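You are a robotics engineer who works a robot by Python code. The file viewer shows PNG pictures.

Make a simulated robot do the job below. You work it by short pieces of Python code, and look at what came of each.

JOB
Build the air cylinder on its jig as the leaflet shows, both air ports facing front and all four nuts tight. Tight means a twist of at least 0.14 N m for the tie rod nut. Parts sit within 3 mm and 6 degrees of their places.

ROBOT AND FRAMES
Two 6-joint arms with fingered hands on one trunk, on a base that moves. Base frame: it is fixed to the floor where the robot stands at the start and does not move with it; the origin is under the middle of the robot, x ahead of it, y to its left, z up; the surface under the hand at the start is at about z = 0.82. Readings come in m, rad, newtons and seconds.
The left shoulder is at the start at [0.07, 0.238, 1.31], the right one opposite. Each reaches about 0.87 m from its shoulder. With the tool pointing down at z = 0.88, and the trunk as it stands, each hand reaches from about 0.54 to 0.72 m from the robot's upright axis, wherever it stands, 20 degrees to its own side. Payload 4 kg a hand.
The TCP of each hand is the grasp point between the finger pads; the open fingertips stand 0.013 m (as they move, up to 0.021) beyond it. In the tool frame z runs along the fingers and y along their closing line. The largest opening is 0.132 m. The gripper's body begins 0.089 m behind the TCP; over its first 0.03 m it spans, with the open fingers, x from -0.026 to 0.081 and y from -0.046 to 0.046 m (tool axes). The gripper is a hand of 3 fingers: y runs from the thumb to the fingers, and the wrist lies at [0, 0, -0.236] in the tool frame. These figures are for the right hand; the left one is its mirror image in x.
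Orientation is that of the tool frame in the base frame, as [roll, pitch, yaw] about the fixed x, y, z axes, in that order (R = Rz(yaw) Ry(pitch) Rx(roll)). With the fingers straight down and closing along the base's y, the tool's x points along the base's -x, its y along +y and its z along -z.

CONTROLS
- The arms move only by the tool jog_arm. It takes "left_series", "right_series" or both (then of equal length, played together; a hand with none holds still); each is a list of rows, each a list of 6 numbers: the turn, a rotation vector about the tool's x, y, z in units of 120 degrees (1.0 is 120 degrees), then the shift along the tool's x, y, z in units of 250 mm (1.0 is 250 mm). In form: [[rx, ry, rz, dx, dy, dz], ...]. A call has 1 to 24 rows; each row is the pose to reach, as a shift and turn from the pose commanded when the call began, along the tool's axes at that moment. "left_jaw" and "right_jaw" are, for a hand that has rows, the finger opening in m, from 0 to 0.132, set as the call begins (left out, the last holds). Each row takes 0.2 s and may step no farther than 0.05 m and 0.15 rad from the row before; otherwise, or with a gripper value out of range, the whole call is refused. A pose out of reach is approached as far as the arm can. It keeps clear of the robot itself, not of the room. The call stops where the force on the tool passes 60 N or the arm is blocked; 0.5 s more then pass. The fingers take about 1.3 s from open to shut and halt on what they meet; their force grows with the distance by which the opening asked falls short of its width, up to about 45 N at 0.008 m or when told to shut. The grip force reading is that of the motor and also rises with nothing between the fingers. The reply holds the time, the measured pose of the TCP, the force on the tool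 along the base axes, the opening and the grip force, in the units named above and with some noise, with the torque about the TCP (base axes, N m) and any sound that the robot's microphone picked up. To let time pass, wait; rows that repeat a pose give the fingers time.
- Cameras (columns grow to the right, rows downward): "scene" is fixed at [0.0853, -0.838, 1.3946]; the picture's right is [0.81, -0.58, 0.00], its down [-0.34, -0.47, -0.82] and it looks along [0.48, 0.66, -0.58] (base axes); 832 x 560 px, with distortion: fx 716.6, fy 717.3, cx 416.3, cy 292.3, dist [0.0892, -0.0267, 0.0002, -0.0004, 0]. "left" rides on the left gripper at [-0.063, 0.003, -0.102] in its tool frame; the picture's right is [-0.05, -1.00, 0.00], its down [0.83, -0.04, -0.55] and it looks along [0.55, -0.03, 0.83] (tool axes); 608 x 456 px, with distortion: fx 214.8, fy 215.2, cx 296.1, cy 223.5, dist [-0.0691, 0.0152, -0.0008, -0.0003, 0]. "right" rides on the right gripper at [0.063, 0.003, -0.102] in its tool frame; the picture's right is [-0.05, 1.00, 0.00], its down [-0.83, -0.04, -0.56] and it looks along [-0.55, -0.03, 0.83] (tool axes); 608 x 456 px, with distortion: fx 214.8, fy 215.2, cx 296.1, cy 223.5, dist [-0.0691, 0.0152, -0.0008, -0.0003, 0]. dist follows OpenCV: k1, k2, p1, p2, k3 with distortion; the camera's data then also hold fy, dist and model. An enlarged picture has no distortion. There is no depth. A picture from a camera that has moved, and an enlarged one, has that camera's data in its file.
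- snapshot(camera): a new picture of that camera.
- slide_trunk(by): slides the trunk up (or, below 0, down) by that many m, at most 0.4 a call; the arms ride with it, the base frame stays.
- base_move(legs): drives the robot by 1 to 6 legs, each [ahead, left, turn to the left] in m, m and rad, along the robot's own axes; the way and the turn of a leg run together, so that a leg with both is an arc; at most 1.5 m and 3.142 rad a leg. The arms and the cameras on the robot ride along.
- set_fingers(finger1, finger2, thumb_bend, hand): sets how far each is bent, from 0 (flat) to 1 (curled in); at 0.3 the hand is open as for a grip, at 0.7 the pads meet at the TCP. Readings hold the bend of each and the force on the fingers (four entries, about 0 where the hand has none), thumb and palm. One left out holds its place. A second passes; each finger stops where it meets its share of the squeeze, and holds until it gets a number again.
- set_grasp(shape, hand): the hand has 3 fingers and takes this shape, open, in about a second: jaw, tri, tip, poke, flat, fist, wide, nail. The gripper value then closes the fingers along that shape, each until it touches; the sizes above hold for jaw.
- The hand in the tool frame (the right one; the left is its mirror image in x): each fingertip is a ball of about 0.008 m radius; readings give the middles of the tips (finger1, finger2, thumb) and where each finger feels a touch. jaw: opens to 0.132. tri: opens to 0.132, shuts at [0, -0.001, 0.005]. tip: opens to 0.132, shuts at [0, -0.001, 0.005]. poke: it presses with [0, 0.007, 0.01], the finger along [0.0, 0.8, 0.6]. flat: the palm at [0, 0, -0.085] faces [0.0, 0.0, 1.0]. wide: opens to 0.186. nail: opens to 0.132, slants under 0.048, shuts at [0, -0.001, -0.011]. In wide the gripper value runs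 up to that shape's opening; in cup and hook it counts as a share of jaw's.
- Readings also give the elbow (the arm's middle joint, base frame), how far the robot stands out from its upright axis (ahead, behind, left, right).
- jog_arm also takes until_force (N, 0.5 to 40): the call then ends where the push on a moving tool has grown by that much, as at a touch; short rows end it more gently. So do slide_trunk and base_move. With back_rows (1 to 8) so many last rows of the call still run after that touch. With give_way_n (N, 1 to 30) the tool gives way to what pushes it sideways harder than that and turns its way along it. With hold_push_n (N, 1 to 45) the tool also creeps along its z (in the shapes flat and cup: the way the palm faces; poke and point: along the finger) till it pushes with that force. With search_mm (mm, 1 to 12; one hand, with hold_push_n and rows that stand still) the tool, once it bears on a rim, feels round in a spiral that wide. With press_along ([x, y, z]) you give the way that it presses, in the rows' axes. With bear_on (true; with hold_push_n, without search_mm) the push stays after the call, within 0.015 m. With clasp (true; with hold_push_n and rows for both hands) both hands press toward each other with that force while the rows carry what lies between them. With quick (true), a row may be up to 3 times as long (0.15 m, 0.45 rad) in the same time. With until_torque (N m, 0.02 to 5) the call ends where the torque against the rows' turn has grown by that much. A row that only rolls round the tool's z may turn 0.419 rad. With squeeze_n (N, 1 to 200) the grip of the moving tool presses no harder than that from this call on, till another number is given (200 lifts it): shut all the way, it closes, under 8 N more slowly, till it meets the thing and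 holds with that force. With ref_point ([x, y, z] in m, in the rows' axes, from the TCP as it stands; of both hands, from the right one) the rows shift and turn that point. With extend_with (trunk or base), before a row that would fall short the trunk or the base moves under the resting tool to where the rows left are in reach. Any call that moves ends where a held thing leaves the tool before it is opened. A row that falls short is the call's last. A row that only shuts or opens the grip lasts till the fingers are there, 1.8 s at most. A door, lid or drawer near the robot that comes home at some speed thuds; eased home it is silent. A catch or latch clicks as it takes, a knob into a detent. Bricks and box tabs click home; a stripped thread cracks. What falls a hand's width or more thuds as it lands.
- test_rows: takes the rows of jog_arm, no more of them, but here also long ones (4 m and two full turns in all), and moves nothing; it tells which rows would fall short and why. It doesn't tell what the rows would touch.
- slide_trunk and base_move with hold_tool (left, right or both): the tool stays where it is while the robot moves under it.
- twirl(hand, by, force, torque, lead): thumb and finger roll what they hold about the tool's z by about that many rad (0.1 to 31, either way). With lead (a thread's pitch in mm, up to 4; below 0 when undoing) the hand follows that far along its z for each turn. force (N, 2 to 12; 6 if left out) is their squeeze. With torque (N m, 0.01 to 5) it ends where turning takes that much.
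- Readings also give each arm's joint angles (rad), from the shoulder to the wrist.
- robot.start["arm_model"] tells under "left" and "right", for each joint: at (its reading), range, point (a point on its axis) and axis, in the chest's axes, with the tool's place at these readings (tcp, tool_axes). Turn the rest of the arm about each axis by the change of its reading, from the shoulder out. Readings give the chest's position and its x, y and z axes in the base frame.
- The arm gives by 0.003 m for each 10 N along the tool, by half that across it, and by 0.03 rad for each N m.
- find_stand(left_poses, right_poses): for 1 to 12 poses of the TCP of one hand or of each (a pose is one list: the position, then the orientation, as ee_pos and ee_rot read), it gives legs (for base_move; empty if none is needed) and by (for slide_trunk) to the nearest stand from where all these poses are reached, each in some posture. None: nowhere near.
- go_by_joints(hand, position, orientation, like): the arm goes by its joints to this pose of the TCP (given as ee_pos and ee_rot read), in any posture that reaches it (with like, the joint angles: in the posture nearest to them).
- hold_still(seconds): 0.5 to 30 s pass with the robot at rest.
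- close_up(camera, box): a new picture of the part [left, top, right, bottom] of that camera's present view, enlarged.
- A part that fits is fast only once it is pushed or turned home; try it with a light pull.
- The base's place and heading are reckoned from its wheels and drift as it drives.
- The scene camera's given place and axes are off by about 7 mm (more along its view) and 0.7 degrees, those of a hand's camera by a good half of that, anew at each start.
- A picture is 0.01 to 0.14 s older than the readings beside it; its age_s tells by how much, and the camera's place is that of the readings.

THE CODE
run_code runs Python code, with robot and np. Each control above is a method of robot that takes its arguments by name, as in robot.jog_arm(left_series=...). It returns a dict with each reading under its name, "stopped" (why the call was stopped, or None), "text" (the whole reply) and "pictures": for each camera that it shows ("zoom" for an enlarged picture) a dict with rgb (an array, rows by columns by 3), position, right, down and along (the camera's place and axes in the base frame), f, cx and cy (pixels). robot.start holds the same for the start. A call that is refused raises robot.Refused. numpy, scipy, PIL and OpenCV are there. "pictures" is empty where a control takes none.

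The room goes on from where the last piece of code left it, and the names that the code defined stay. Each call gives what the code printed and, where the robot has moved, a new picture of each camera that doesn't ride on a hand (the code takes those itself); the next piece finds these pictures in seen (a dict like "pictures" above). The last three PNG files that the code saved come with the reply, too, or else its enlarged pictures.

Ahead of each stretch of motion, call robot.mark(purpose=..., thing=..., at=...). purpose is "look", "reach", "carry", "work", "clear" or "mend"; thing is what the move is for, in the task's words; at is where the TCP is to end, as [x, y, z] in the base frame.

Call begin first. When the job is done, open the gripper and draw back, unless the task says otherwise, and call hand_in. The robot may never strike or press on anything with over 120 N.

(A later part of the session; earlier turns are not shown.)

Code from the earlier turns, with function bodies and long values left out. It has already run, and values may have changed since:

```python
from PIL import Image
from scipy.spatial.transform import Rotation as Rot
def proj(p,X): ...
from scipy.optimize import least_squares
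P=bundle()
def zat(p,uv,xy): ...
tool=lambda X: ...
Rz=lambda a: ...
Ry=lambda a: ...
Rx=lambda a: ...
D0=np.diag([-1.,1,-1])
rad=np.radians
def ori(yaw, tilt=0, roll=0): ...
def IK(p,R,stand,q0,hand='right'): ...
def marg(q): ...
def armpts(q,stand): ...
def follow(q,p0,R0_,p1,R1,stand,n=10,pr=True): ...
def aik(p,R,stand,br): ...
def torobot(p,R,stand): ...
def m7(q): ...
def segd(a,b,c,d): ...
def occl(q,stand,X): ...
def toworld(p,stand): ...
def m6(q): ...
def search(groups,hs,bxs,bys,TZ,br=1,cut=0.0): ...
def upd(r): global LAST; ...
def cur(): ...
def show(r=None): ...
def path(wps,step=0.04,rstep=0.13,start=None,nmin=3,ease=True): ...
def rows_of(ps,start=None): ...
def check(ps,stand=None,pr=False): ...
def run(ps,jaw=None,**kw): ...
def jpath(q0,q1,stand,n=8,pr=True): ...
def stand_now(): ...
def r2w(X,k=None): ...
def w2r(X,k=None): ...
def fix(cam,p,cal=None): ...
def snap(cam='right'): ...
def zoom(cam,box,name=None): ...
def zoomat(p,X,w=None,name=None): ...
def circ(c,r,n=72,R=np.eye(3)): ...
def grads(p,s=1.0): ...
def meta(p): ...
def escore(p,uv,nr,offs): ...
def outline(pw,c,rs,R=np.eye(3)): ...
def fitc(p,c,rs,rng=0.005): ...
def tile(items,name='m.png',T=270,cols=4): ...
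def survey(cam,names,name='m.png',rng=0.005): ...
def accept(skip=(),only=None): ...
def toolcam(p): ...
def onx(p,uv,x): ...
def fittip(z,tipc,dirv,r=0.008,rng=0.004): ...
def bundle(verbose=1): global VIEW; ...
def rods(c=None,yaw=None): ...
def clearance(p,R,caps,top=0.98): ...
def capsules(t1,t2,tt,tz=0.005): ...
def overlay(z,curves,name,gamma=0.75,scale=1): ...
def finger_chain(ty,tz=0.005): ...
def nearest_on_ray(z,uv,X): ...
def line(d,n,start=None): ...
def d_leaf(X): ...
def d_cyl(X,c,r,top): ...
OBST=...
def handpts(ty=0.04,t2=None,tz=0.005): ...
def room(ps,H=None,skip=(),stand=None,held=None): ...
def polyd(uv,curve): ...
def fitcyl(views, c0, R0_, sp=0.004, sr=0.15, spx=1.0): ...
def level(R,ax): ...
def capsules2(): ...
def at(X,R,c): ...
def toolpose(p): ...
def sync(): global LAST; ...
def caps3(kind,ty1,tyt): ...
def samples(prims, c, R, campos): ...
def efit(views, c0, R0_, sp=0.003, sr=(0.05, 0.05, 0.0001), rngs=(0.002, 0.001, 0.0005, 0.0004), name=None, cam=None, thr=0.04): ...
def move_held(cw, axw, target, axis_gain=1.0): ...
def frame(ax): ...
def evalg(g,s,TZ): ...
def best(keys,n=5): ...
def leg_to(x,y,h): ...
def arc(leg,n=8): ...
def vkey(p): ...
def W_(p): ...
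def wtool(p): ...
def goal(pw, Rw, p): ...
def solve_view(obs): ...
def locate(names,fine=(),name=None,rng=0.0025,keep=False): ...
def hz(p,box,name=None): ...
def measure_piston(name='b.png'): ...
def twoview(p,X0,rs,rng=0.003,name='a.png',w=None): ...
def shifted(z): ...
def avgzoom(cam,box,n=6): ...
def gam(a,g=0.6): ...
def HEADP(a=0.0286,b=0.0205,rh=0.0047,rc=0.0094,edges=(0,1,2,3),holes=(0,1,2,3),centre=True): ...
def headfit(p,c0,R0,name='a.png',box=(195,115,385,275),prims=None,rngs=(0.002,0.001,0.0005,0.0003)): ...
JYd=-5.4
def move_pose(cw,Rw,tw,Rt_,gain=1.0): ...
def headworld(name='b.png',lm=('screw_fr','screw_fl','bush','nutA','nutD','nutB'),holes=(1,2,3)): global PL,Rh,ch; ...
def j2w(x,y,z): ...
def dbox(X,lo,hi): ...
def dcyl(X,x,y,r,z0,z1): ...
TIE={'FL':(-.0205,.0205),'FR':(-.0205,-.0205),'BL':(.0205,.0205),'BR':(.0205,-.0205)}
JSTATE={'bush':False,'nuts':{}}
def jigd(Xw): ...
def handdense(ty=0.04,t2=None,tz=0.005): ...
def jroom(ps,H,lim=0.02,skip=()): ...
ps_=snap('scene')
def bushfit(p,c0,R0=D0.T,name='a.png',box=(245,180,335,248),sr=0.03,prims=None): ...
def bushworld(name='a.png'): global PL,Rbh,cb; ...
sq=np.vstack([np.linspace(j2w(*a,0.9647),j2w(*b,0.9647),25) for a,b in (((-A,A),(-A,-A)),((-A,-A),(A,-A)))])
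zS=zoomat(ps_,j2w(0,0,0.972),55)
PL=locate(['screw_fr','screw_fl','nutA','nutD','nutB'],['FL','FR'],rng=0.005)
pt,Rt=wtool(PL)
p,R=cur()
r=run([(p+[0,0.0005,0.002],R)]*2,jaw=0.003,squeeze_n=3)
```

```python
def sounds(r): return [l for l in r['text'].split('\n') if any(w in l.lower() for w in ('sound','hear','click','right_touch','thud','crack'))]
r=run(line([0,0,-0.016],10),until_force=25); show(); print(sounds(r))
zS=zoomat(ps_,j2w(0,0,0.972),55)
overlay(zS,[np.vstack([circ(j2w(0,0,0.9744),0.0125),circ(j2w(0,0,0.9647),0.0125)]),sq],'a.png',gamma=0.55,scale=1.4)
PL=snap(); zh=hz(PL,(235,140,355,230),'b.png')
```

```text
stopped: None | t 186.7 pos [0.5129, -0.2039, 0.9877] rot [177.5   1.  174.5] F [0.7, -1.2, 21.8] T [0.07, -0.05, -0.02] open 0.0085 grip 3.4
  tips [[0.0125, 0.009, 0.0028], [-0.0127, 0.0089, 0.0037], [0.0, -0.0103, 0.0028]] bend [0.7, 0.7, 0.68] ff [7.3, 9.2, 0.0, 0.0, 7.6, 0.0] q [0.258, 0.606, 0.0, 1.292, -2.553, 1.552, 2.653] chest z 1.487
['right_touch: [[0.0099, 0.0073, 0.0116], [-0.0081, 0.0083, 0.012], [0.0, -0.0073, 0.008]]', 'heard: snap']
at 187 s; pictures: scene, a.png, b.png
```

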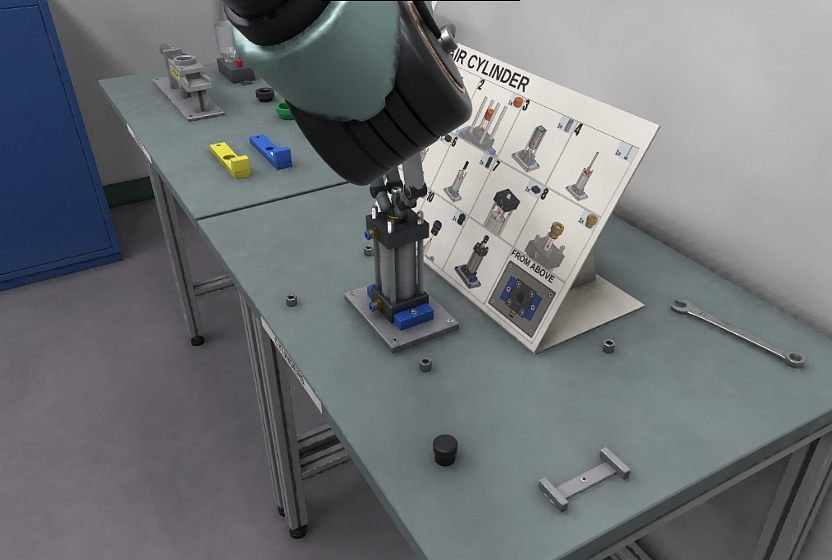

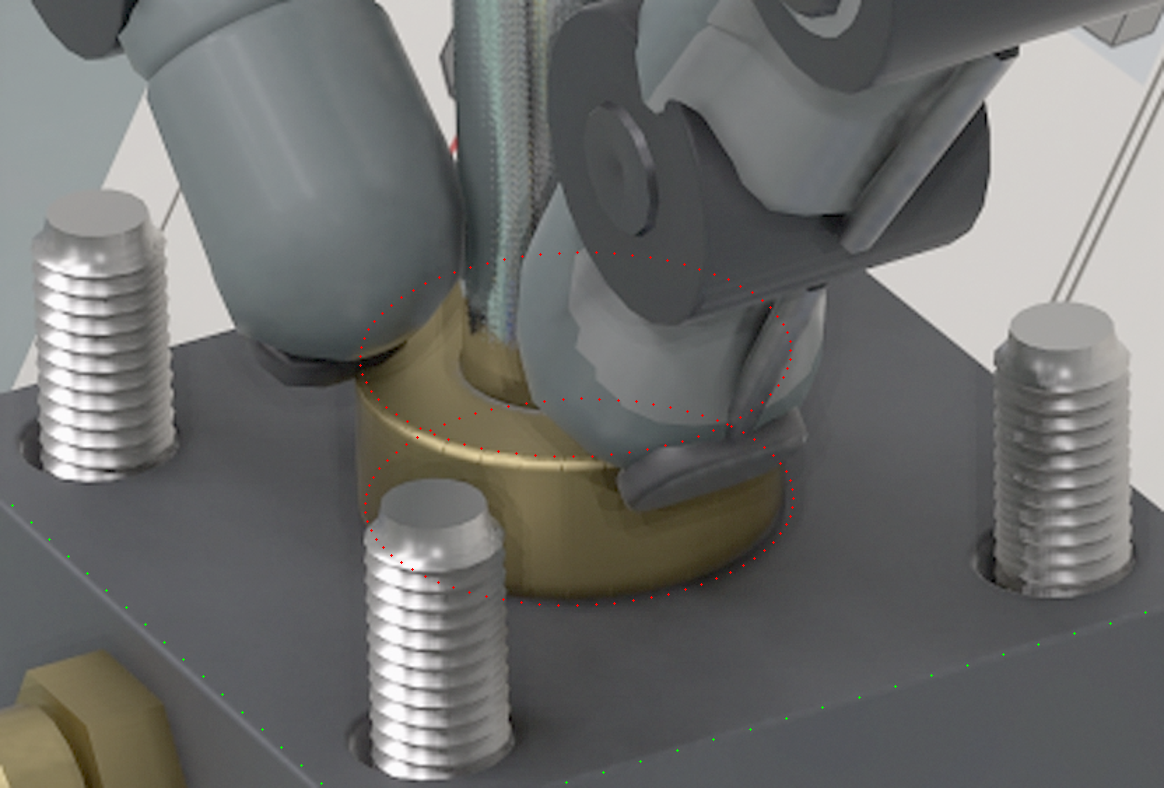

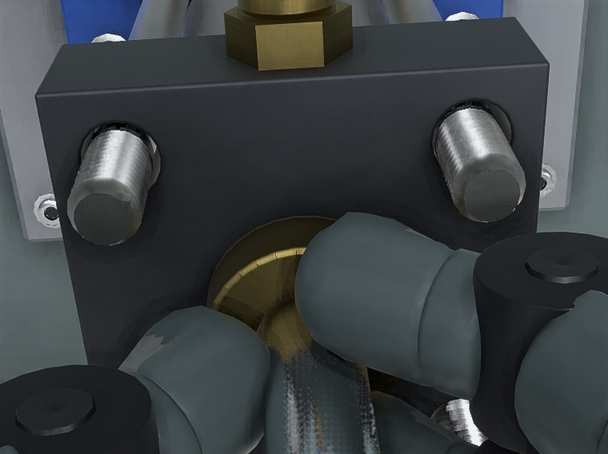

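```python
JSTATE['bush']=True
for ty,tz in ((0.008,0.004),(0.016,0.005),(0.008,-0.011),(0.016,-0.011)): print(ty,tz,np.round(np.array(finger_chain(ty,tz))*1e3,1).tolist())
def hexp(af=0.013,z=0.0):
    r=af/np.sqrt(3); C=[(r*np.cos(a),r*np.sin(a),z) for a in np.radians(30+60*np.arange(7))]   # a flat faces +x
    return [('seg',C[i],C[i+1]) for i in range(6)]
HEXA={}; ims=[]
for n in ('nutA','nutB','nutC','nutD'):
    z=zoomat(ps_,P[n]-[0,0,.004],30); pw=W_(z); best=[]
    for a in np.arange(0,60,2.):
        X,T=samples(hexp(0.0128),P[n],Rz(rad(a)),pw['position']); Xw=P[n]+X@Rz(rad(a)).T; uv=proj(pw,Xw); t=proj(pw,Xw+1e-4*T@Rz(rad(a)).T)-uv; t/=np.linalg.norm(t,axis=1,keepdims=True); nr=np.stack([t[:,1],-t[:,0]],1)
        g=np.arange(-16,17,2.); offs=np.stack(np.meshgrid(g,g),-1).reshape(-1,2); s=escore(z,uv,nr,offs); best.append((s.max(),a,offs[s.argmax()],uv))
    s,a,o,uv=max(best,key=lambda b:b[0]); HEXA[n]=a; ims.append((z,uv.mean(0)+o,uv+o,'%s %d'%(n,a)))
tile(ims,'a.png'); print(HEXA)
```

```text
0.008 0.004 [[34.0, -89.0], [38.5, -42.2], [21.5, -12.8], [8.0, 4.0]]
0.016 0.005 [[34.0, -89.0], [43.5, -43.0], [28.5, -12.5], [16.0, 5.0]]
0.008 -0.011 [[34.0, -89.0], [50.5, -45.0], [27.5, -20.0], [8.0, -11.0]]
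0.016 -0.011 [[34.0, -89.0], [55.7, -47.3], [35.5, -20.0], [16.0, -11.0]]
{'nutA': np.float64(10.0), 'nutB': np.float64(4.0), 'nutC': np.float64(12.0), 'nutD': np.float64(2.0)}
at 187 s; pictures: a.png
```

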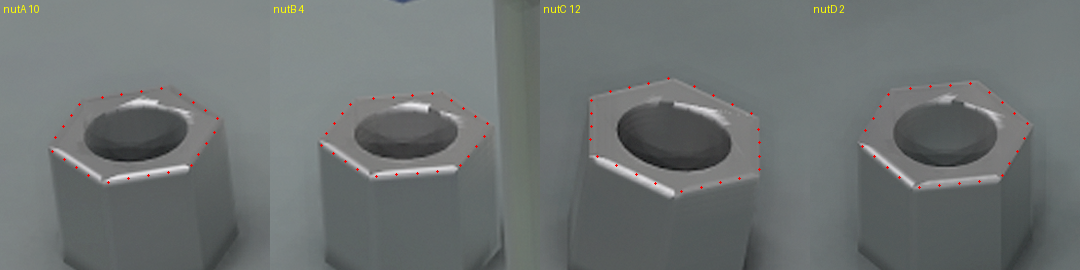

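```python
def nuthand(o=0.0,shape='tip'):
    # spheres of the hand in the frame of the gripped nut's axis (z=0 at the tip centres); o: extra opening per side
    S=[]; tz=0.004 if shape=='tip' else -0.011; yc=0.0035
    for x,sg,ty in ((0.012,1,0.0105+o),(-0.012,1,0.0105+o),(0,-1,0.0105+o)):
        c=[np.array([x,sg*p[0]-yc,p[1]-tz]) for p in finger_chain(ty,tz)]
        for (a,b,r) in ((c[0],c[1],0.0105),(c[1],c[2],0.009),(c[2],c[3],0.0082)):
            for s in np.linspace(0,1,10): S.append(np.r_[a+(b-a)*s,r])
        for dx in (-.003,.003): S.append(np.r_[c[2]+[dx,0,0],0.0085])
    return np.array(S)
def ranges(k,zt,o,shape='tip'):
    H=nuthand(o,shape); c=j2w(*TIE[k],zt); out=[]
    for psi in np.arange(0,360,5.):
        X=H[:,:3]@ori(psi).T+c; d=jigd(X); d.pop(k); d.pop('n'+k,None); d.pop('cap')
        m=min((v-H[:,3]).min() for v in d.values()); out.append((psi,m))
    return out
for shape in ('tip','nail'):
  for zt in (0.988,0.984,0.981,0.978,0.975):
    for o in (0.0,0.0025):
        R_=ranges('FR',zt,o,shape); print(shape,zt,o,' '.join('%d:%.0f'%(a,m*1e3) for a,m in R_ if m>-0.0015 and a<=150 and a%10==0))
```

```text
tip 0.988 0.0 20:1 30:3 40:4 50:6 60:8 70:10 80:6 90:2
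tip 0.988 0.0025 10:-1 20:1 30:3 40:5 50:8 60:10 70:10 80:8 90:3
tip 0.984 0.0 20:1 30:2 40:3 50:4 60:6 70:7 80:5 90:2
tip 0.984 0.0025 10:-1 20:1 30:2 40:3 50:5 60:7 70:7 80:5 90:3
tip 0.981 0.0 20:-1 30:-1 40:0 50:2 60:4 70:6 80:4 90:2
tip 0.981 0.0025 30:-1 40:1 50:3 60:5 70:6 80:3 90:1
tip 0.978 0.0 50:0 60:3 70:5 80:2 90:0
tip 0.978 0.0025 40:-1 50:2 60:4 70:5 80:2 90:-1
tip 0.975 0.0 50:-0 60:2 70:4 80:2 90:-1
tip 0.975 0.0025 40:-1 50:1 60:4 70:4 80:1 90:-1
nail 0.988 0.0 10:-1 20:1 30:3 40:4 50:6 60:8 70:9 80:8 90:4 100:-0
nail 0.988 0.0025 10:-1 20:1 30:3 40:5 50:8 60:10 70:9 80:8 90:4 100:0
nail 0.984 0.0 10:-1 20:1 30:2 40:3 50:4 60:6 70:6 80:5 90:4 100:-0
nail 0.984 0.0025 10:-1 20:1 30:2 40:3 50:5 60:7 70:5 80:4 90:3 100:0
nail 0.981 0.0 20:-1 30:-1 40:0 50:2 60:4 70:3 80:2 90:2 100:-0
nail 0.981 0.0025 30:-1 40:1 50:3 60:5 70:2 80:1 90:1 100:-1
nail 0.978 0.0 50:0 60:3 70:0 80:-1 90:-1
nail 0.978 0.0025 40:-1 50:2 60:4 70:-0
nail 0.975 0.0 50:-0 60:2
nail 0.975 0.0025 40:-1 50:1 60:2
at 187 s; pictures: none, as the robot has not moved
```

```python
OBST.pop('bush',None)
p0,R0=cur(); Rl=ori(JYd-0.5); up=w2r(j2w(0,0,1.003))
robot.mark(purpose='clear',thing='brass bushing',at=[float(x) for x in up])
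# the commanded pose lies about 12 mm under the measured one after the press
ps=[(p0+[0,0,0.006],R0),(p0+[0,0,0.012],R0)]
r=run(ps,squeeze_n=3); show()
p0,R0=cur()
r=run(path([(up,Rl)],step=0.006),jaw=0.019); show()
```

```text
stopped: None | t 188.3 pos [0.5136, -0.2058, 0.9875] rot [178.1   0.5 174.4] F [-0.9, 0.7, 2.7] T [0.02, 0.04, 0.01] open 0.0051 grip 2.8
  tips [[0.0117, 0.0096, 0.0043], [-0.0127, 0.0089, 0.0037], [0.0001, -0.01, 0.0042]] bend [0.69, 0.69, 0.69] ff [2.6, 0.9, 0.0, 0.0, 1.3, 0.1] q [0.251, 0.614, 0.0, 1.306, -2.541, 1.567, 2.66] chest z 1.4857
stopped: None | t 190.4 pos [0.5107, -0.201, 1.0032] rot [-179.7    0.2  174.1] F [-0.4, -0.2, 0.9] T [0.0, 0.02, 0.01] open 0.018 grip 0.1
  tips [[0.0115, 0.0175, 0.0044], [-0.0118, 0.0169, 0.0058], [0.0005, -0.0201, 0.0039]] bend [0.64, 0.64, 0.64] ff [0.1, 0.1, 0.1, 0.0, 0.0, 0.0] q [0.291, 0.6, 0.0, 1.314, -2.573, 1.648, 2.672] chest z 1.4864
at 190 s; pictures: scene
```

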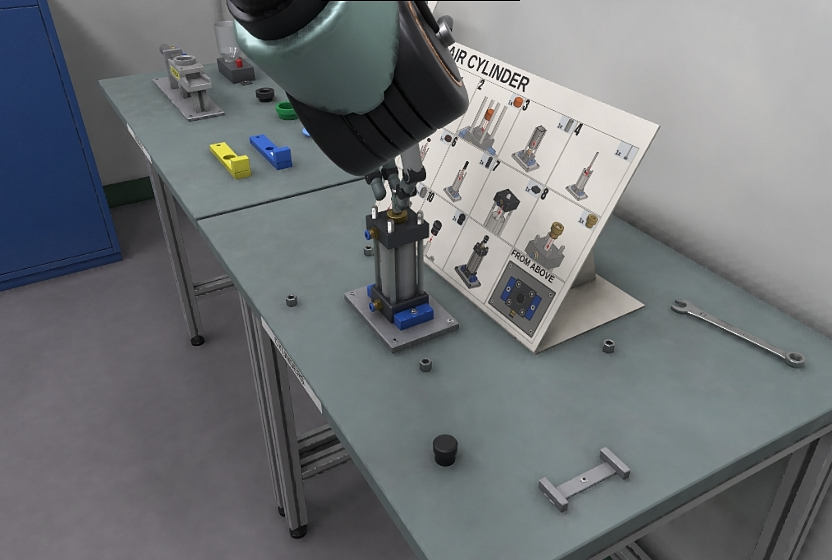

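```python
NY=0.0035   # the gripped nut's axis lies this far toward the two fingers
Rn=ori(92-0.5); pn,_=at(w2r([P['nutD'][0],P['nutD'][1],0.8318]),Rn,np.array([0,0.002,0.002]))
ps=path([(w2r(j2w(-0.035,-0.012,1.015)),ori(10)),(w2r(j2w(-0.05,-0.085,0.985)),ori(55)),(pn+[0,0,0.08],ori(85)),(pn+[0,0,0.022],Rn)],step=0.035)
print(len(ps),check(ps),check([(pn,Rn)]),jroom(ps,handdense(0.02)),jroom(ps[:6],handdense(0.045)),room(ps,handpts(0.02)))
```

```text
16 [0.29, 0.31, 0.31, 0.31, 0.33, 0.36, 0.39, 0.43, 0.47, 0.49, 0.5, 0.48, 0.45, 0.4, 0.36, 0.35] [0.32] {'rod': (0.0043, 0), 'FL': (0.0138, 0), 'FR': (0.015, 0), 'BL': (0.0195, 0), 'flange': (0.0195, 0)} {} {'table': (0.022, 15)}
at 190 s; pictures: none, as the robot has not moved
```

```python
robot.mark(purpose='reach',thing='tie rod nut',at=[float(x) for x in pn])
upd(robot.set_grasp(shape='tip',hand='right')); show()
r=run(ps,jaw=0.02,squeeze_n=6); show()
p1=locate(['screw_fr','screw_br','nutD','screw_blue','nutC'],rng=0.005,name='b.png'); Image.fromarray(p1['rgb']).save('a.png')
pt,Rt=wtool(p1); print(Rt.T@(P['nutD']-pt),pt)
```

```text
stopped: None | t 191.3 pos [0.5105, -0.2014, 1.0026] rot [-179.7    0.2  174.1] F [-0.2, 0.3, 0.4] T [0.0, 0.03, 0.02] open 0.1317 grip 0.0
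  tips [[0.012, 0.073, 0.0059], [-0.0125, 0.0723, 0.0064], [0.0, -0.0732, 0.0055]] bend [0.3, 0.3, 0.32] ff [0.0, 0.0, 0.1, 0.0, 0.0, 0.0] q [0.29, 0.602, 0.0, 1.316, -2.571, 1.646, 2.674] chest z 1.4864
stopped: None | t 195.5 pos [0.4753, -0.3094, 0.8563] rot [179.6   0.2 -88.4] F [0.8, 0.4, -0.3] T [0.04, 0.0, -0.01] open 0.019 grip 0.0
  tips [[0.0122, 0.0175, 0.0048], [-0.0128, 0.0183, 0.0047], [0.0, -0.0188, 0.0041]] bend [0.64, 0.64, 0.64] ff [0.0, 0.0, 0.0, 0.0, 0.0, 0.0] q [-0.026, 0.592, 0.0, 1.197, -2.505, 1.236, 0.895] chest z 1.4866
view [ 0.3  0.5 -0.3  1.2 -0.5  0.9] {'screw_fr': 0.3, 'screw_br': 15.6, 'nutD': 0.1, 'screw_blue': 0.5}
[0.003  0.0015 0.0227] [ 0.4798 -0.298   0.8546]
at 196 s; pictures: scene, b.png, a.png
```

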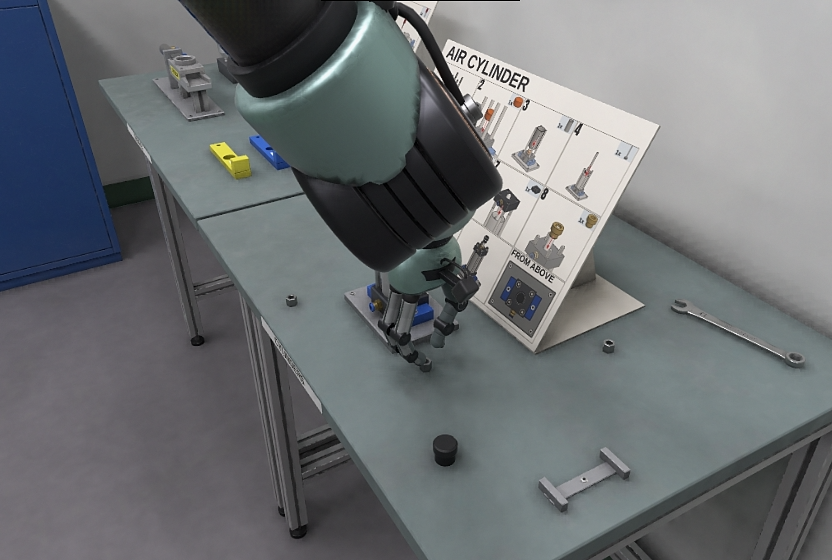

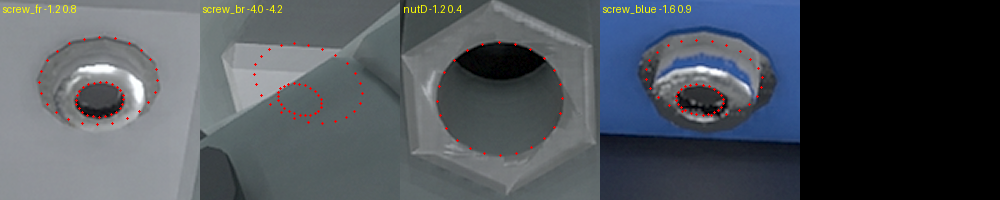

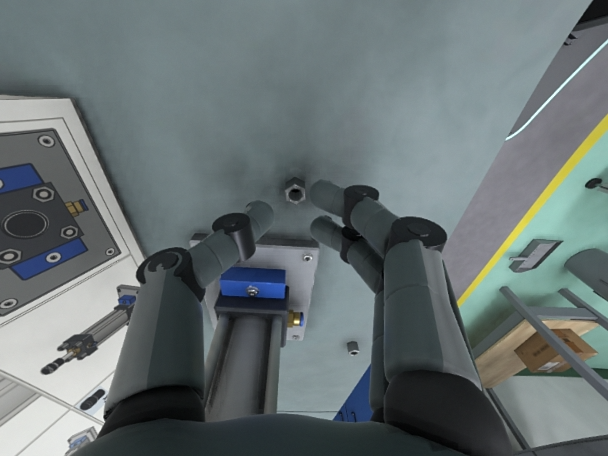

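```python
p,R=cur(); d=R@np.array([0.003,-0.0008,0]); 
ps=[(p+d*min(1,z/0.009)+[0,0,-z],R) for z in (0.004,0.009,0.014,0.017,0.019,0.0205,0.022,0.0235,0.025,0.0265)]
r=run(ps,until_force=3); show(); print(sounds(r))
p1=snap(); hz(p1,[240,175,340,250],'a.png')
```

```text
stopped: stopped in row 9 (right hand): the force on the tool changed by as much as was asked; the commanded pose now lies on the row's line, as far along as the tool got | t 197.8 pos [0.4782, -0.312, 0.8341] rot [179.6   0.2 -88.4] F [0.1, 0.0, 1.6] T [-0.05, -0.06, 0.02] open 0.019 grip 0.0
  tips [[0.0122, 0.0175, 0.0048], [-0.0128, 0.0183, 0.0047], [0.0, -0.0188, 0.0041]] bend [0.64, 0.64, 0.64] ff [0.0, 0.1, 0.0, 0.0, 1.0, 0.0] q [0.009, 0.56, 0.0, 1.096, -2.524, 1.18, 0.846] chest z 1.4865
['right_touch: [-, -, [0.0016, -0.0209, 0.0147]]']
at 198 s; pictures: scene, a.png
```

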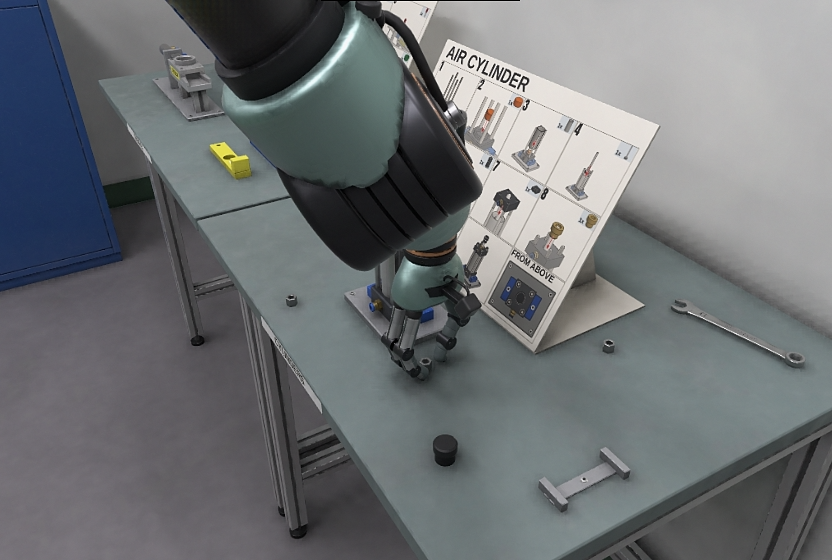

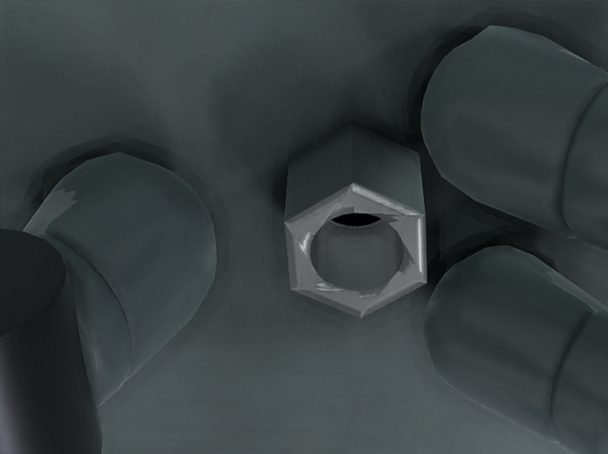

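```python
p,R=cur()
r=run([(p+[0,0,-0.0006],R),(p+[0,0,-0.0012],R)]+[(p+[0,0,-0.0018],R)]*5,jaw=0.001,squeeze_n=6); show(); print(sounds(r))
p1=snap(); hz(p1,[240,175,340,250],'a.png'); zoomat(ps_,P['nutD'],70,'b.png')
```

```text
stopped: None | t 199.6 pos [0.4789, -0.3128, 0.8347] rot [179.7   0.2 -88.3] F [1.1, 0.9, 3.7] T [0.0, -0.02, 0.02] open 0.0012 grip 5.9
  tips [[0.0121, 0.0076, 0.0048], [-0.0115, 0.0094, 0.0056], [0.0004, -0.0101, 0.004]] bend [0.7, 0.69, 0.69] ff [4.7, 3.1, 0.0, 0.0, 7.5, 0.0] q [0.009, 0.562, 0.0, 1.094, -2.522, 1.176, 0.845] chest z 1.4866
['right_touch: [[0.0085, 0.0062, 0.0078], [-0.0062, 0.0058, 0.0056], [0.0009, -0.0042, 0.007]]']
at 200 s; pictures: scene, a.png, b.png
```

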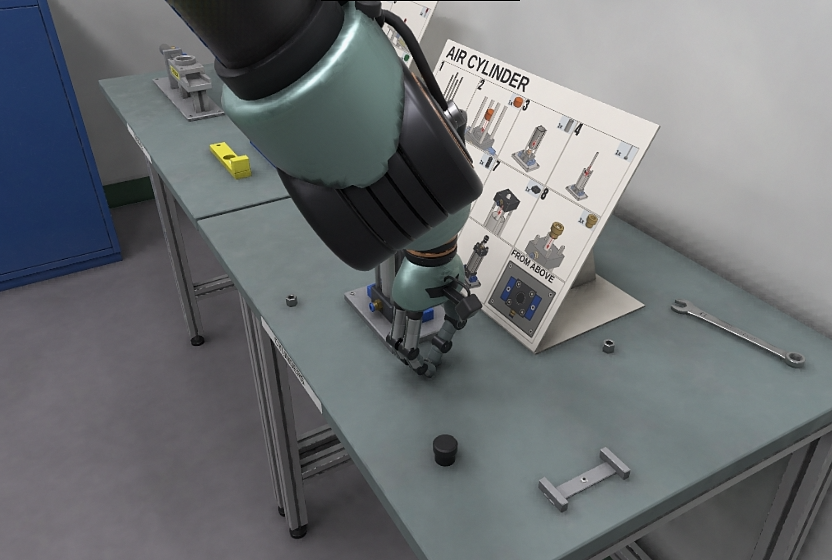

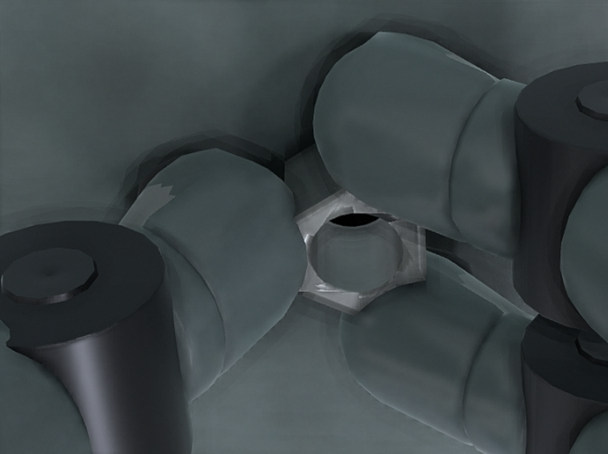

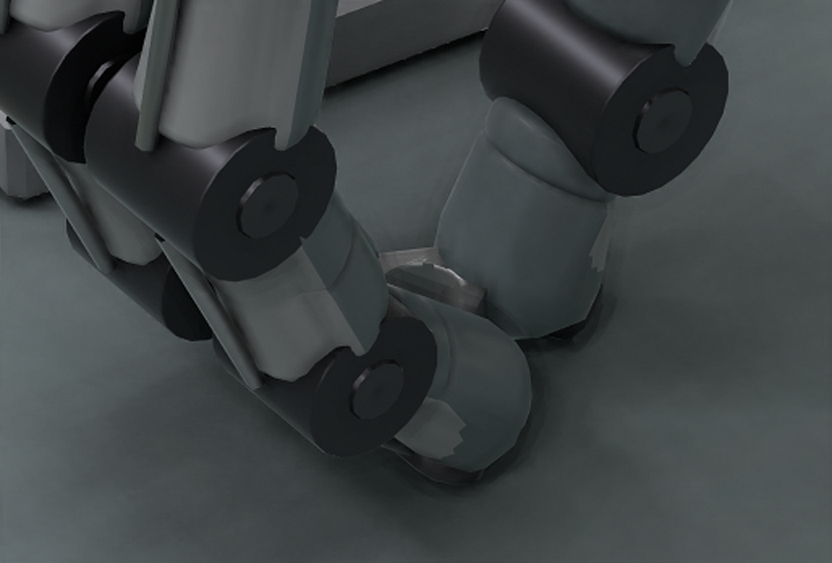

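```python
cFR=j2w(*TIE['FR'],0.98); print(cFR,P['FR'])
robot.mark(purpose='carry',thing='tie rod nut',at=[float(x) for x in w2r(cFR+[0,0,0.012])])
p,R=cur()
r=run([(p+[0,0,z],R) for z in (0.003,0.008,0.016,0.024)]); show(); print(sounds(r))
p1=snap(); z1=hz(p1,[260,190,330,243],'a.png'); zoomat(ps_,P['nutD']+[0,0,0.02],70,'b.png')
```

```text
[ 0.4941 -0.2088  0.98  ] [ 0.494  -0.2089  0.98  ]
stopped: None | t 200.8 pos [0.4772, -0.3151, 0.8566] rot [179.6   0.2 -88.3] F [-0.2, 0.2, -0.6] T [-0.01, 0.0, -0.02] open 0.0011 grip 5.8
  tips [[0.0122, 0.0095, 0.0056], [-0.0115, 0.0094, 0.0056], [0.0004, -0.0101, 0.004]] bend [0.69, 0.69, 0.7] ff [3.4, 3.3, 0.1, 0.0, 5.5, 0.0] q [-0.042, 0.602, 0.0, 1.21, -2.492, 1.232, 0.899] chest z 1.4866
['right_touch: [[0.0058, 0.006, 0.0052], [-0.0056, 0.006, 0.0047], [0.0003, -0.0031, 0.0033]]']
at 201 s; pictures: scene, a.png, b.png
```

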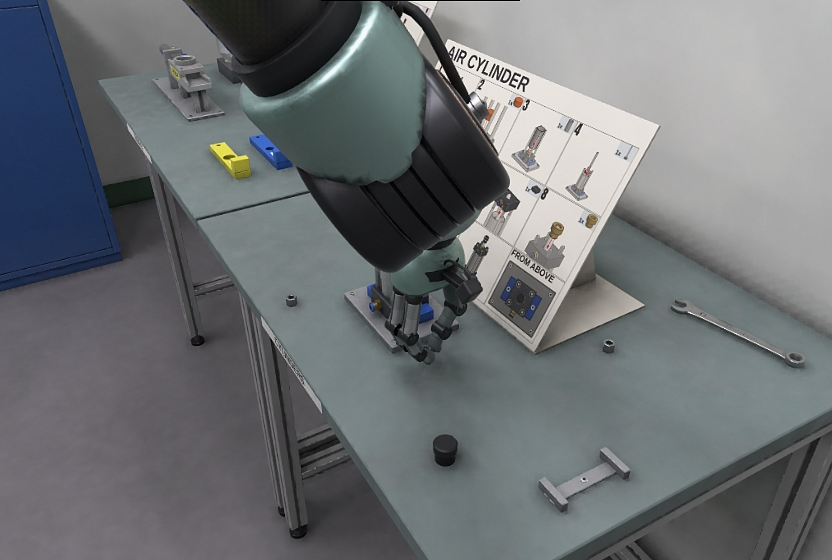

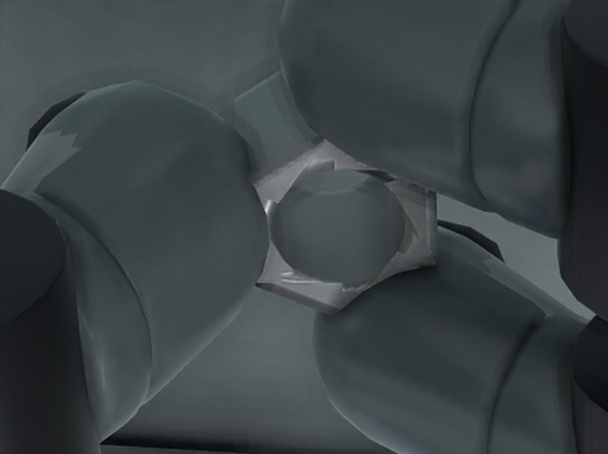

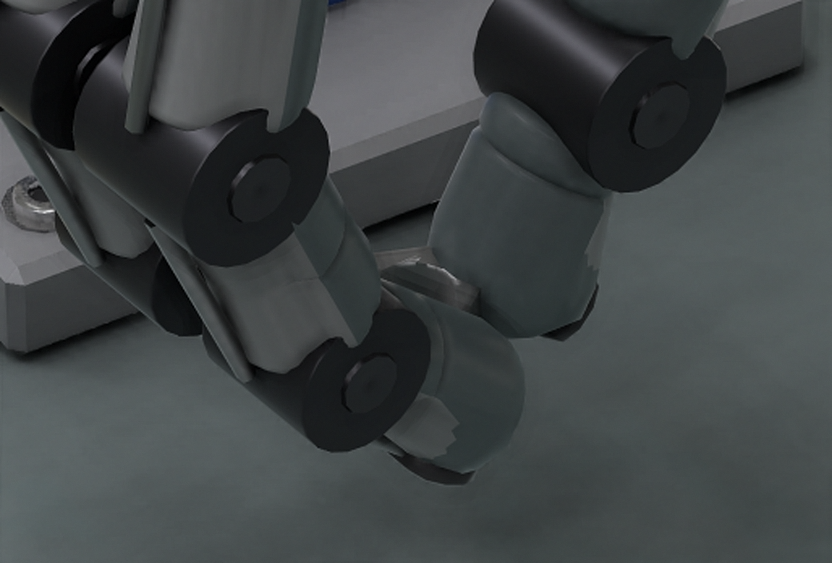

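```python
def hexc(af=0.013,z=0.0): r=af/np.sqrt(3); return np.array([(r*np.cos(a),r*np.sin(a),z) for a in np.radians(30+60*np.arange(6))])
def pnp(z,pairs,c0,R0,cam=toolcam,sp=0.003):
    pw=cam(z); X=np.array([a for a,b in pairs],float); U=np.array([b for a,b in pairs],float)
    f=lambda x:np.r_[(proj(pw,c0+x[:3]+X@(R0@Rot.from_rotvec(x[3:]).as_matrix()).T)-U).ravel()/1.5,x[:3]/sp]
    s=least_squares(f,np.zeros(6),x_scale=[.001]*3+[.02]*3); print('pnp res',np.round(s.fun[:-3]*1.5,1)); return c0+s.x[:3],R0@Rot.from_rotvec(s.x[3:]).as_matrix()
RN0=D0.T@Rz(np.pi/2)   # nut frame in the tool: z up, a flat faces the closing line
c0=np.array([0,0.0035,0.002]); print(np.round(proj(toolcam(z1),c0+hexc()@RN0.T)),np.round(proj(toolcam(z1),c0+hexc(z=-0.012)@RN0.T)))
Image.fromarray(gam(z1['rgb'],0.5)).resize((1216,908),Image.BICUBIC).save('a.png')
```

```text
[[434. 169.]
 [330. 123.]
 [233. 178.]
 [242. 275.]
 [342. 317.]
 [437. 267.]] [[426.  82.]
 [330.  38.]
 [240.  90.]
 [248. 183.]
 [340. 223.]
 [428. 175.]]
at 201 s; pictures: a.png
```

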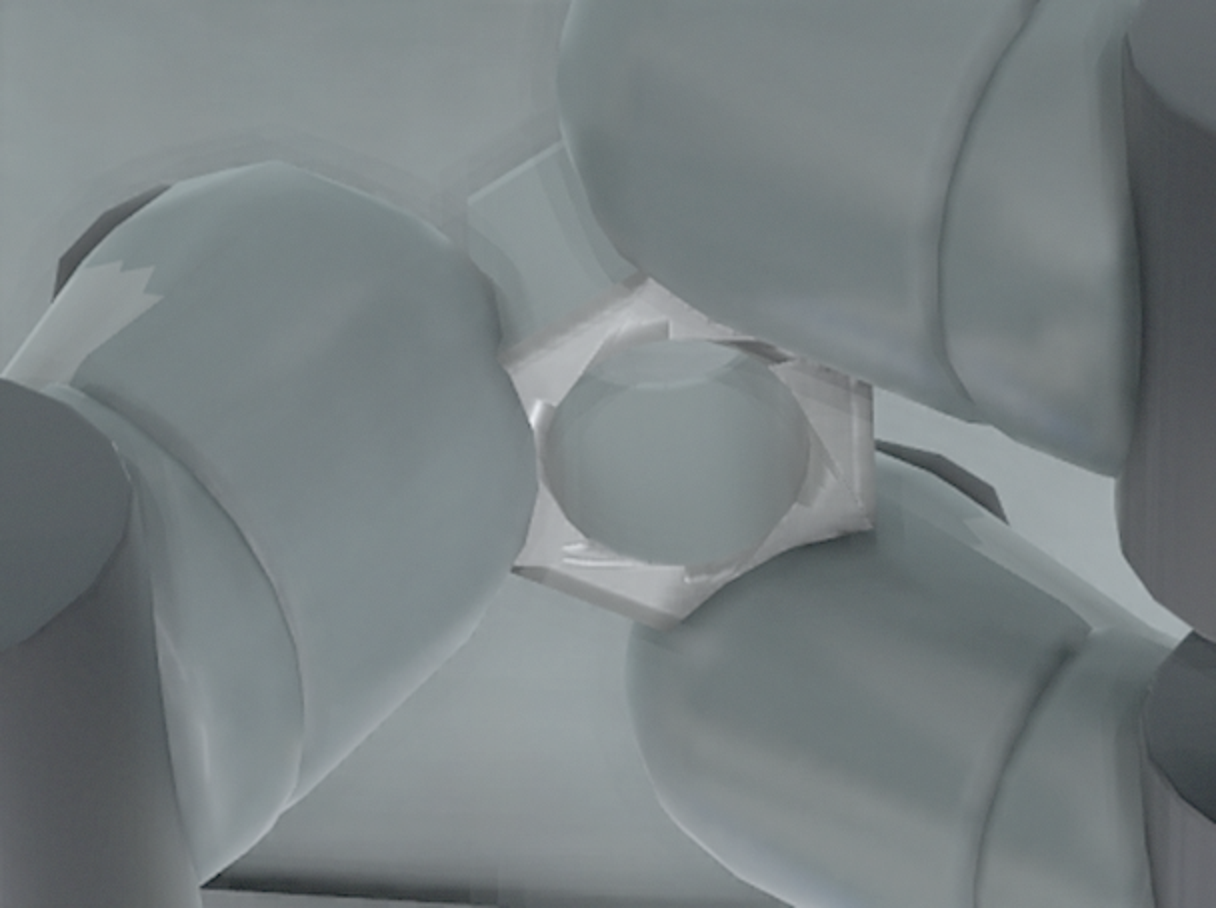

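```python
C=hexc(); Cl=hexc(z=-0.0123)
def seg(a,b,s0=0,s1=1): a=np.array(a);b=np.array(b); return ('seg',a+(b-a)*s0,a+(b-a)*s1)
NUTP=[('circ',0.0044,0,'all'),seg(C[1],C[2],.15,.95),seg(C[3],C[4],.05,.85),seg(C[5],C[0],.2,.8),seg(Cl[1],Cl[2],.45,1),seg(C[2],Cl[2],.7,1)]
def nutfit(p,c0,R0,name='a.png',rngs=(0.0008,0.0005,0.0003),box=(260,190,330,243)):
    z=hz(p,box); c,R=efit([(z,NUTP)],c0,R0,sp=0.002,sr=(0.15,0.15,0.1),rngs=rngs,name=name,cam=toolcam,thr=0.01)
    print('nut top',np.round(c*1e3,2),'axis(down)',np.round(np.degrees(-R[:2,2]),1),'bottom',np.round((c-0.0123*R[:,2])*1e3,2)); return c,R
cn,Rn_=nutfit(p1,np.array([0,0.0038,0.002]),Rot.from_rotvec([rad(8),0,0]).as_matrix()@RN0)
```

```text
efit n 94 inl 0.86 d mm [-2.52  0.04  3.48] rot deg [-1.68  3.04 -1.95]
nut top [-2.52  3.84  5.48] axis(down) [ -1.6 -11. ] bottom [-2.87  1.48 17.55]
at 201 s; pictures: a.png
```

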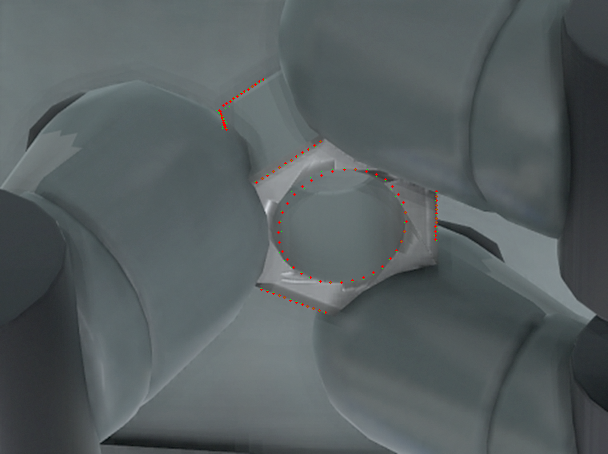

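```python
def nutfit(p,c0=np.array([0,0.0036,0.0012]),R0=None,name='a.png',box=(260,190,330,243)):
    R0=RN0 if R0 is None else R0
    arc_=[seg((0.0044*np.cos(a),0.0044*np.sin(a),-0.0123),(0.0044*np.cos(a+.3),0.0044*np.sin(a+.3),-0.0123)) for a in np.radians([-90-27,-90-9,-90+9])]
    pr=[('circ',0.0046,0,'all'),seg(C[1],C[2],.1,.7),seg(C[3],C[4],.25,.85),seg(C[5],C[0],.25,.75),seg(Cl[1],Cl[2],.45,.95)]+arc_
    z=hz(p,box); c,R=efit([(z,pr)],c0,R0,sp=(0.0001,0.002,0.002),sr=(0.05,0.05,0.1),rngs=(0.0006,0.0004,0.0003),name=name,cam=toolcam,thr=0.01)
    print('nut top',np.round(c*1e3,2),'axis(down)',np.round(np.degrees(-R[:2,2]),1),'bottom',np.round((c-0.0123*R[:,2])*1e3,2)); return c,R
cn,Rn_=nutfit(p1,R0=Rot.from_rotvec([rad(3),0,0]).as_matrix()@RN0)
nb=np.array([0,0.003,0.0135])
Rq=ori(85-0.5); pq,_=at(w2r(cFR+[0,0,0.006]),Rq,nb)
p0,R0=cur()
ps=path([(p0+[0,0.005,0.07],ori(90)),(w2r(j2w(-0.027,-0.07,0.995)),ori(87)),(pq+[-0.001,-0.015,0.005],Rq),(pq,Rq)],step=0.03)
H=np.vstack([handdense(0.01),[[0,.003,.007,.008]]]); print(len(ps),check(ps),jroom(ps,H))
```

```text
efit n 112 inl 0.90 d mm [-0.01 -0.01  0.76] rot deg [-3.14 -0.27 -0.62]
nut top [-0.01  3.59  1.96] axis(down) [-3.1 -2.7] bottom [-0.68  3.   14.23]
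9 [0.38, 0.42, 0.46, 0.49, 0.5, 0.44, 0.39, 0.36, 0.33] {'FR': (0.0045, 8), 'rod': (0.0062, 8), 'cap': (0.0195, 8), 'BR': (0.0197, 8), 'flange': (0.0134, 8)}
at 201 s; pictures: a.png
```

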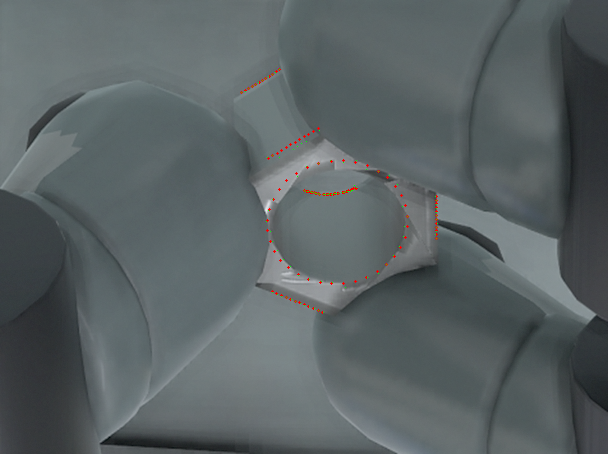

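```python
r=run(ps); show(); print(sounds(r))
PL=locate(['screw_fr','screw_blue','screw_br','knob','cradle','nutA'],rng=0.005,name='c.png')
z1=hz(PL,(255,170,335,230)); pt,Rt=wtool(PL); print(Rt.T@(cFR-pt))
Image.fromarray(gam(z1['rgb'],0.6)).resize((1216,908),Image.BICUBIC).save('a.png')
zS=zoomat(ps_,cFR+[0,0,0.008],55,'b.png')
```

```text
stopped: None | t 203.1 pos [0.4936, -0.2172, 0.999] rot [-179.8   -0.1  -95.6] F [-0.1, -0.6, -0.4] T [-0.01, -0.02, -0.03] open 0.0004 grip 6.2
  tips [[0.0123, 0.009, 0.0053], [-0.0115, 0.0094, 0.0056], [0.0004, -0.0101, 0.004]] bend [0.7, 0.69, 0.7] ff [3.7, 3.6, 0.0, 0.0, 5.9, 0.1] q [0.197, 0.628, 0.0, 1.422, -2.529, 1.644, 1.154] chest z 1.4866
['right_touch: [[0.0055, 0.0059, 0.0059], [-0.0063, 0.0065, 0.0048], [0.0, -0.0035, 0.0047]]']
view [ 0.1 -0.2 -0.3 -0.1  0.1  0.3] {'screw_fr': 0.7, 'screw_blue': 2.3, 'screw_br': 0.6, 'nutA': 14.5}
[0.0032 0.0024 0.0178]
at 203 s; pictures: scene, c.png, a.png, b.png
```

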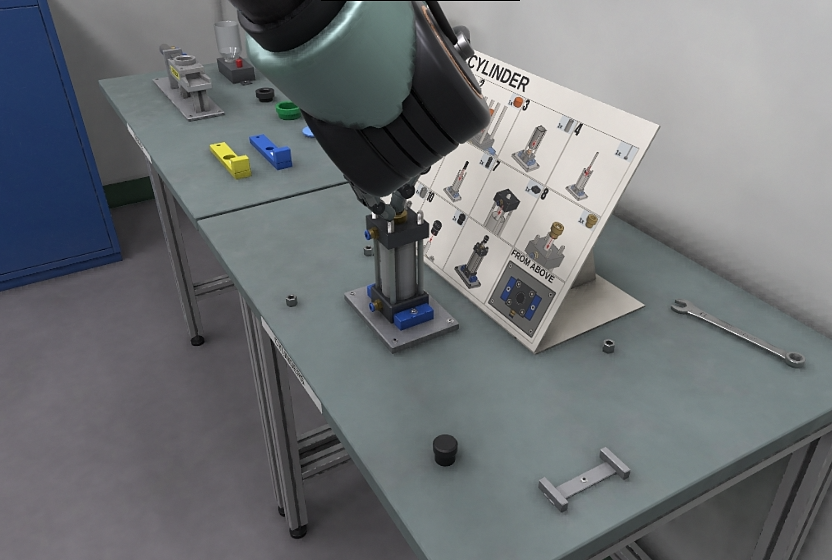

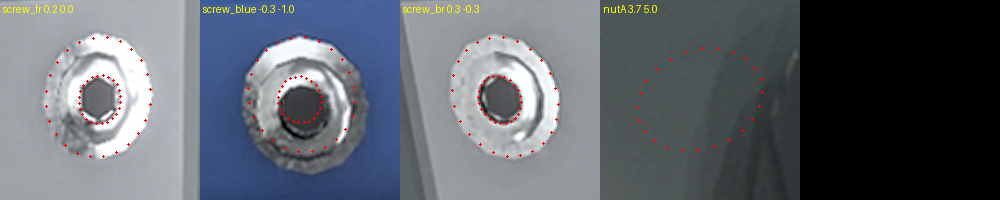

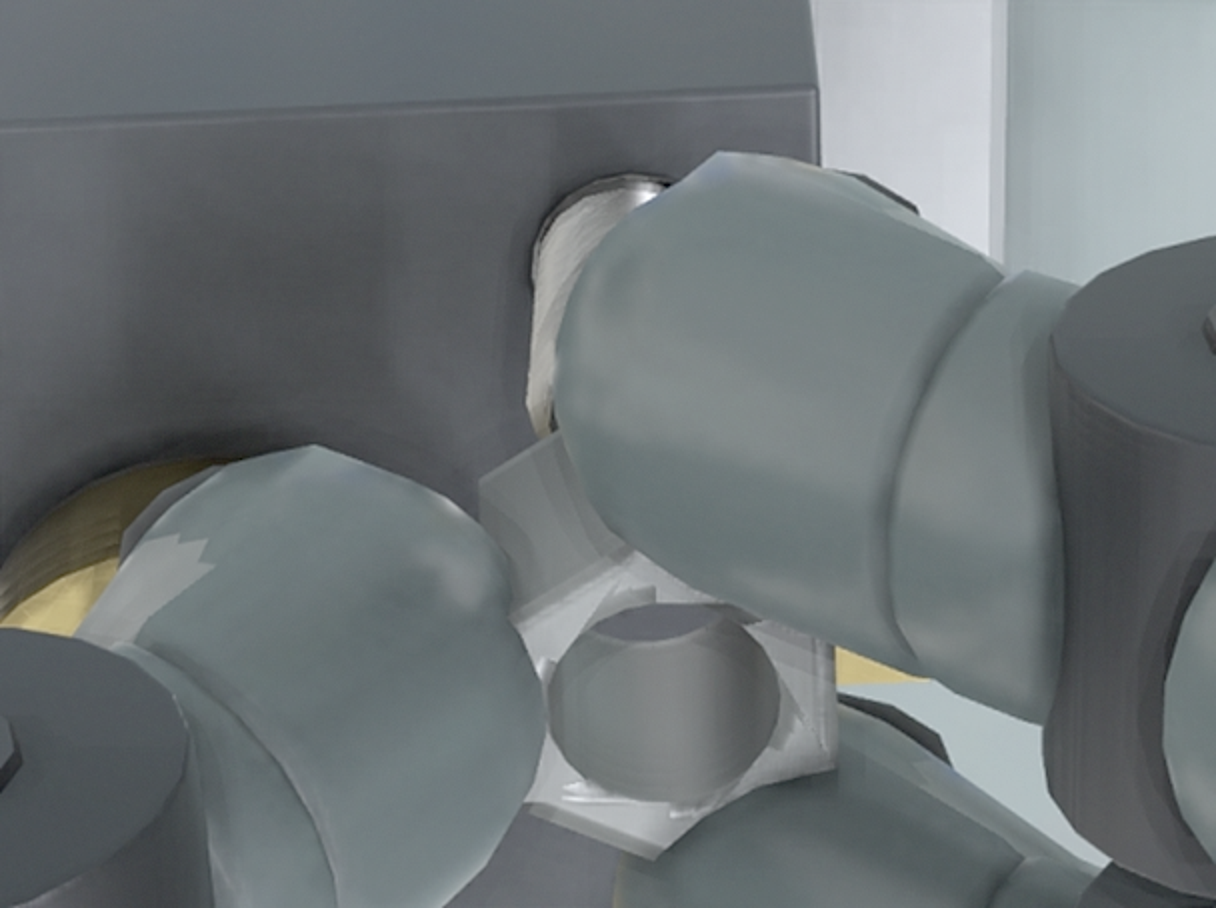

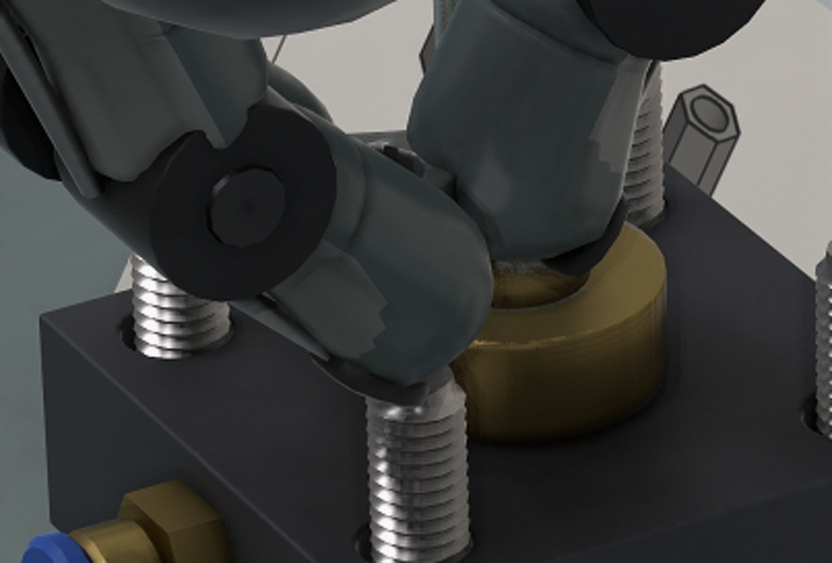

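```python
def curvefit(z,obs,c0,R0,cam=toolcam,sp=(0.0005,0.002,0.003),sr=0.15,scale=2):
    pw=cam(z); sp=np.array(sp)
    def f(x):
        R=R0@Rot.from_rotvec(x[3:]).as_matrix(); out=[]
        for cv,pts in obs:
            uv=proj(pw,c0+x[:3]+np.atleast_2d(cv)@R.T)
            for q in pts:
                q=(np.array(q,float)+.5)/scale-.5
                if len(uv)==1: out+=list(uv[0]-q); continue
                a,b=uv[:-1],uv[1:]; t=np.clip(((q-a)*(b-a)).sum(1)/((b-a)**2).sum(1),0,1); e=a+(b-a)*t[:,None]-q; i=np.linalg.norm(e,axis=1).argmin(); d=(b-a)[i]/np.linalg.norm((b-a)[i]); out.append(e[i,0]*d[1]-e[i,1]*d[0])
        return np.r_[np.array(out)/1.2,x[:3]/sp,x[3:]/sr]
    s=least_squares(f,np.zeros(6),x_scale=[.001]*3+[.02]*3); print('res',np.round(s.fun[:-6]*1.2,1)); return c0+s.x[:3],R0@Rot.from_rotvec(s.x[3:]).as_matrix()
ring=lambda r,z:np.c_[r*np.cos(np.linspace(0,2*np.pi,73)),r*np.sin(np.linspace(0,2*np.pi,73)),np.full(73,z)]
C=hexc(z=-0.0003); Cl=hexc(z=-0.012)
obs=[(ring(0.00432,-0.0003),[(548,705),(779,700),(665,604),(668,802),(582,775),(580,632)]),(ring(0.00432,-0.012),[(655,641),(600,636),(712,626)]),(C[4],[(655,860)]),(Cl[2],[(478,483)]),(Cl[[1,2]],[(558,432)]),(C[[5,0]],[(835,660),(835,760)]),(C[[3,4]],[(530,804)]),(C[[1,2]],[(520,612),(615,550)])]
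cn,Rn_=curvefit(z1,obs,np.array([0,0.0036,0.002]),RN0)
print('nut top',np.round(cn*1e3,2),'axis(down)',np.round(np.degrees(-Rn_[:2,2]),1),'bottom',np.round((cn-0.0123*Rn_[:,2])*1e3,2))
zz=hz(PL,(170,110,400,290),'a.png')
```

```text
res [-0.   1.4 -0.5  1.9  0.6  1.4 -1.4 -1.   2.4  4.1  3.5  1.  -3.   0.4  0.1  1.5 -2.3 -3.2  1.1]
nut top [-1.02  3.34  2.99] axis(down) [-0.6 -3.7] bottom [-1.15  2.56 15.27]
at 203 s; pictures: a.png
```

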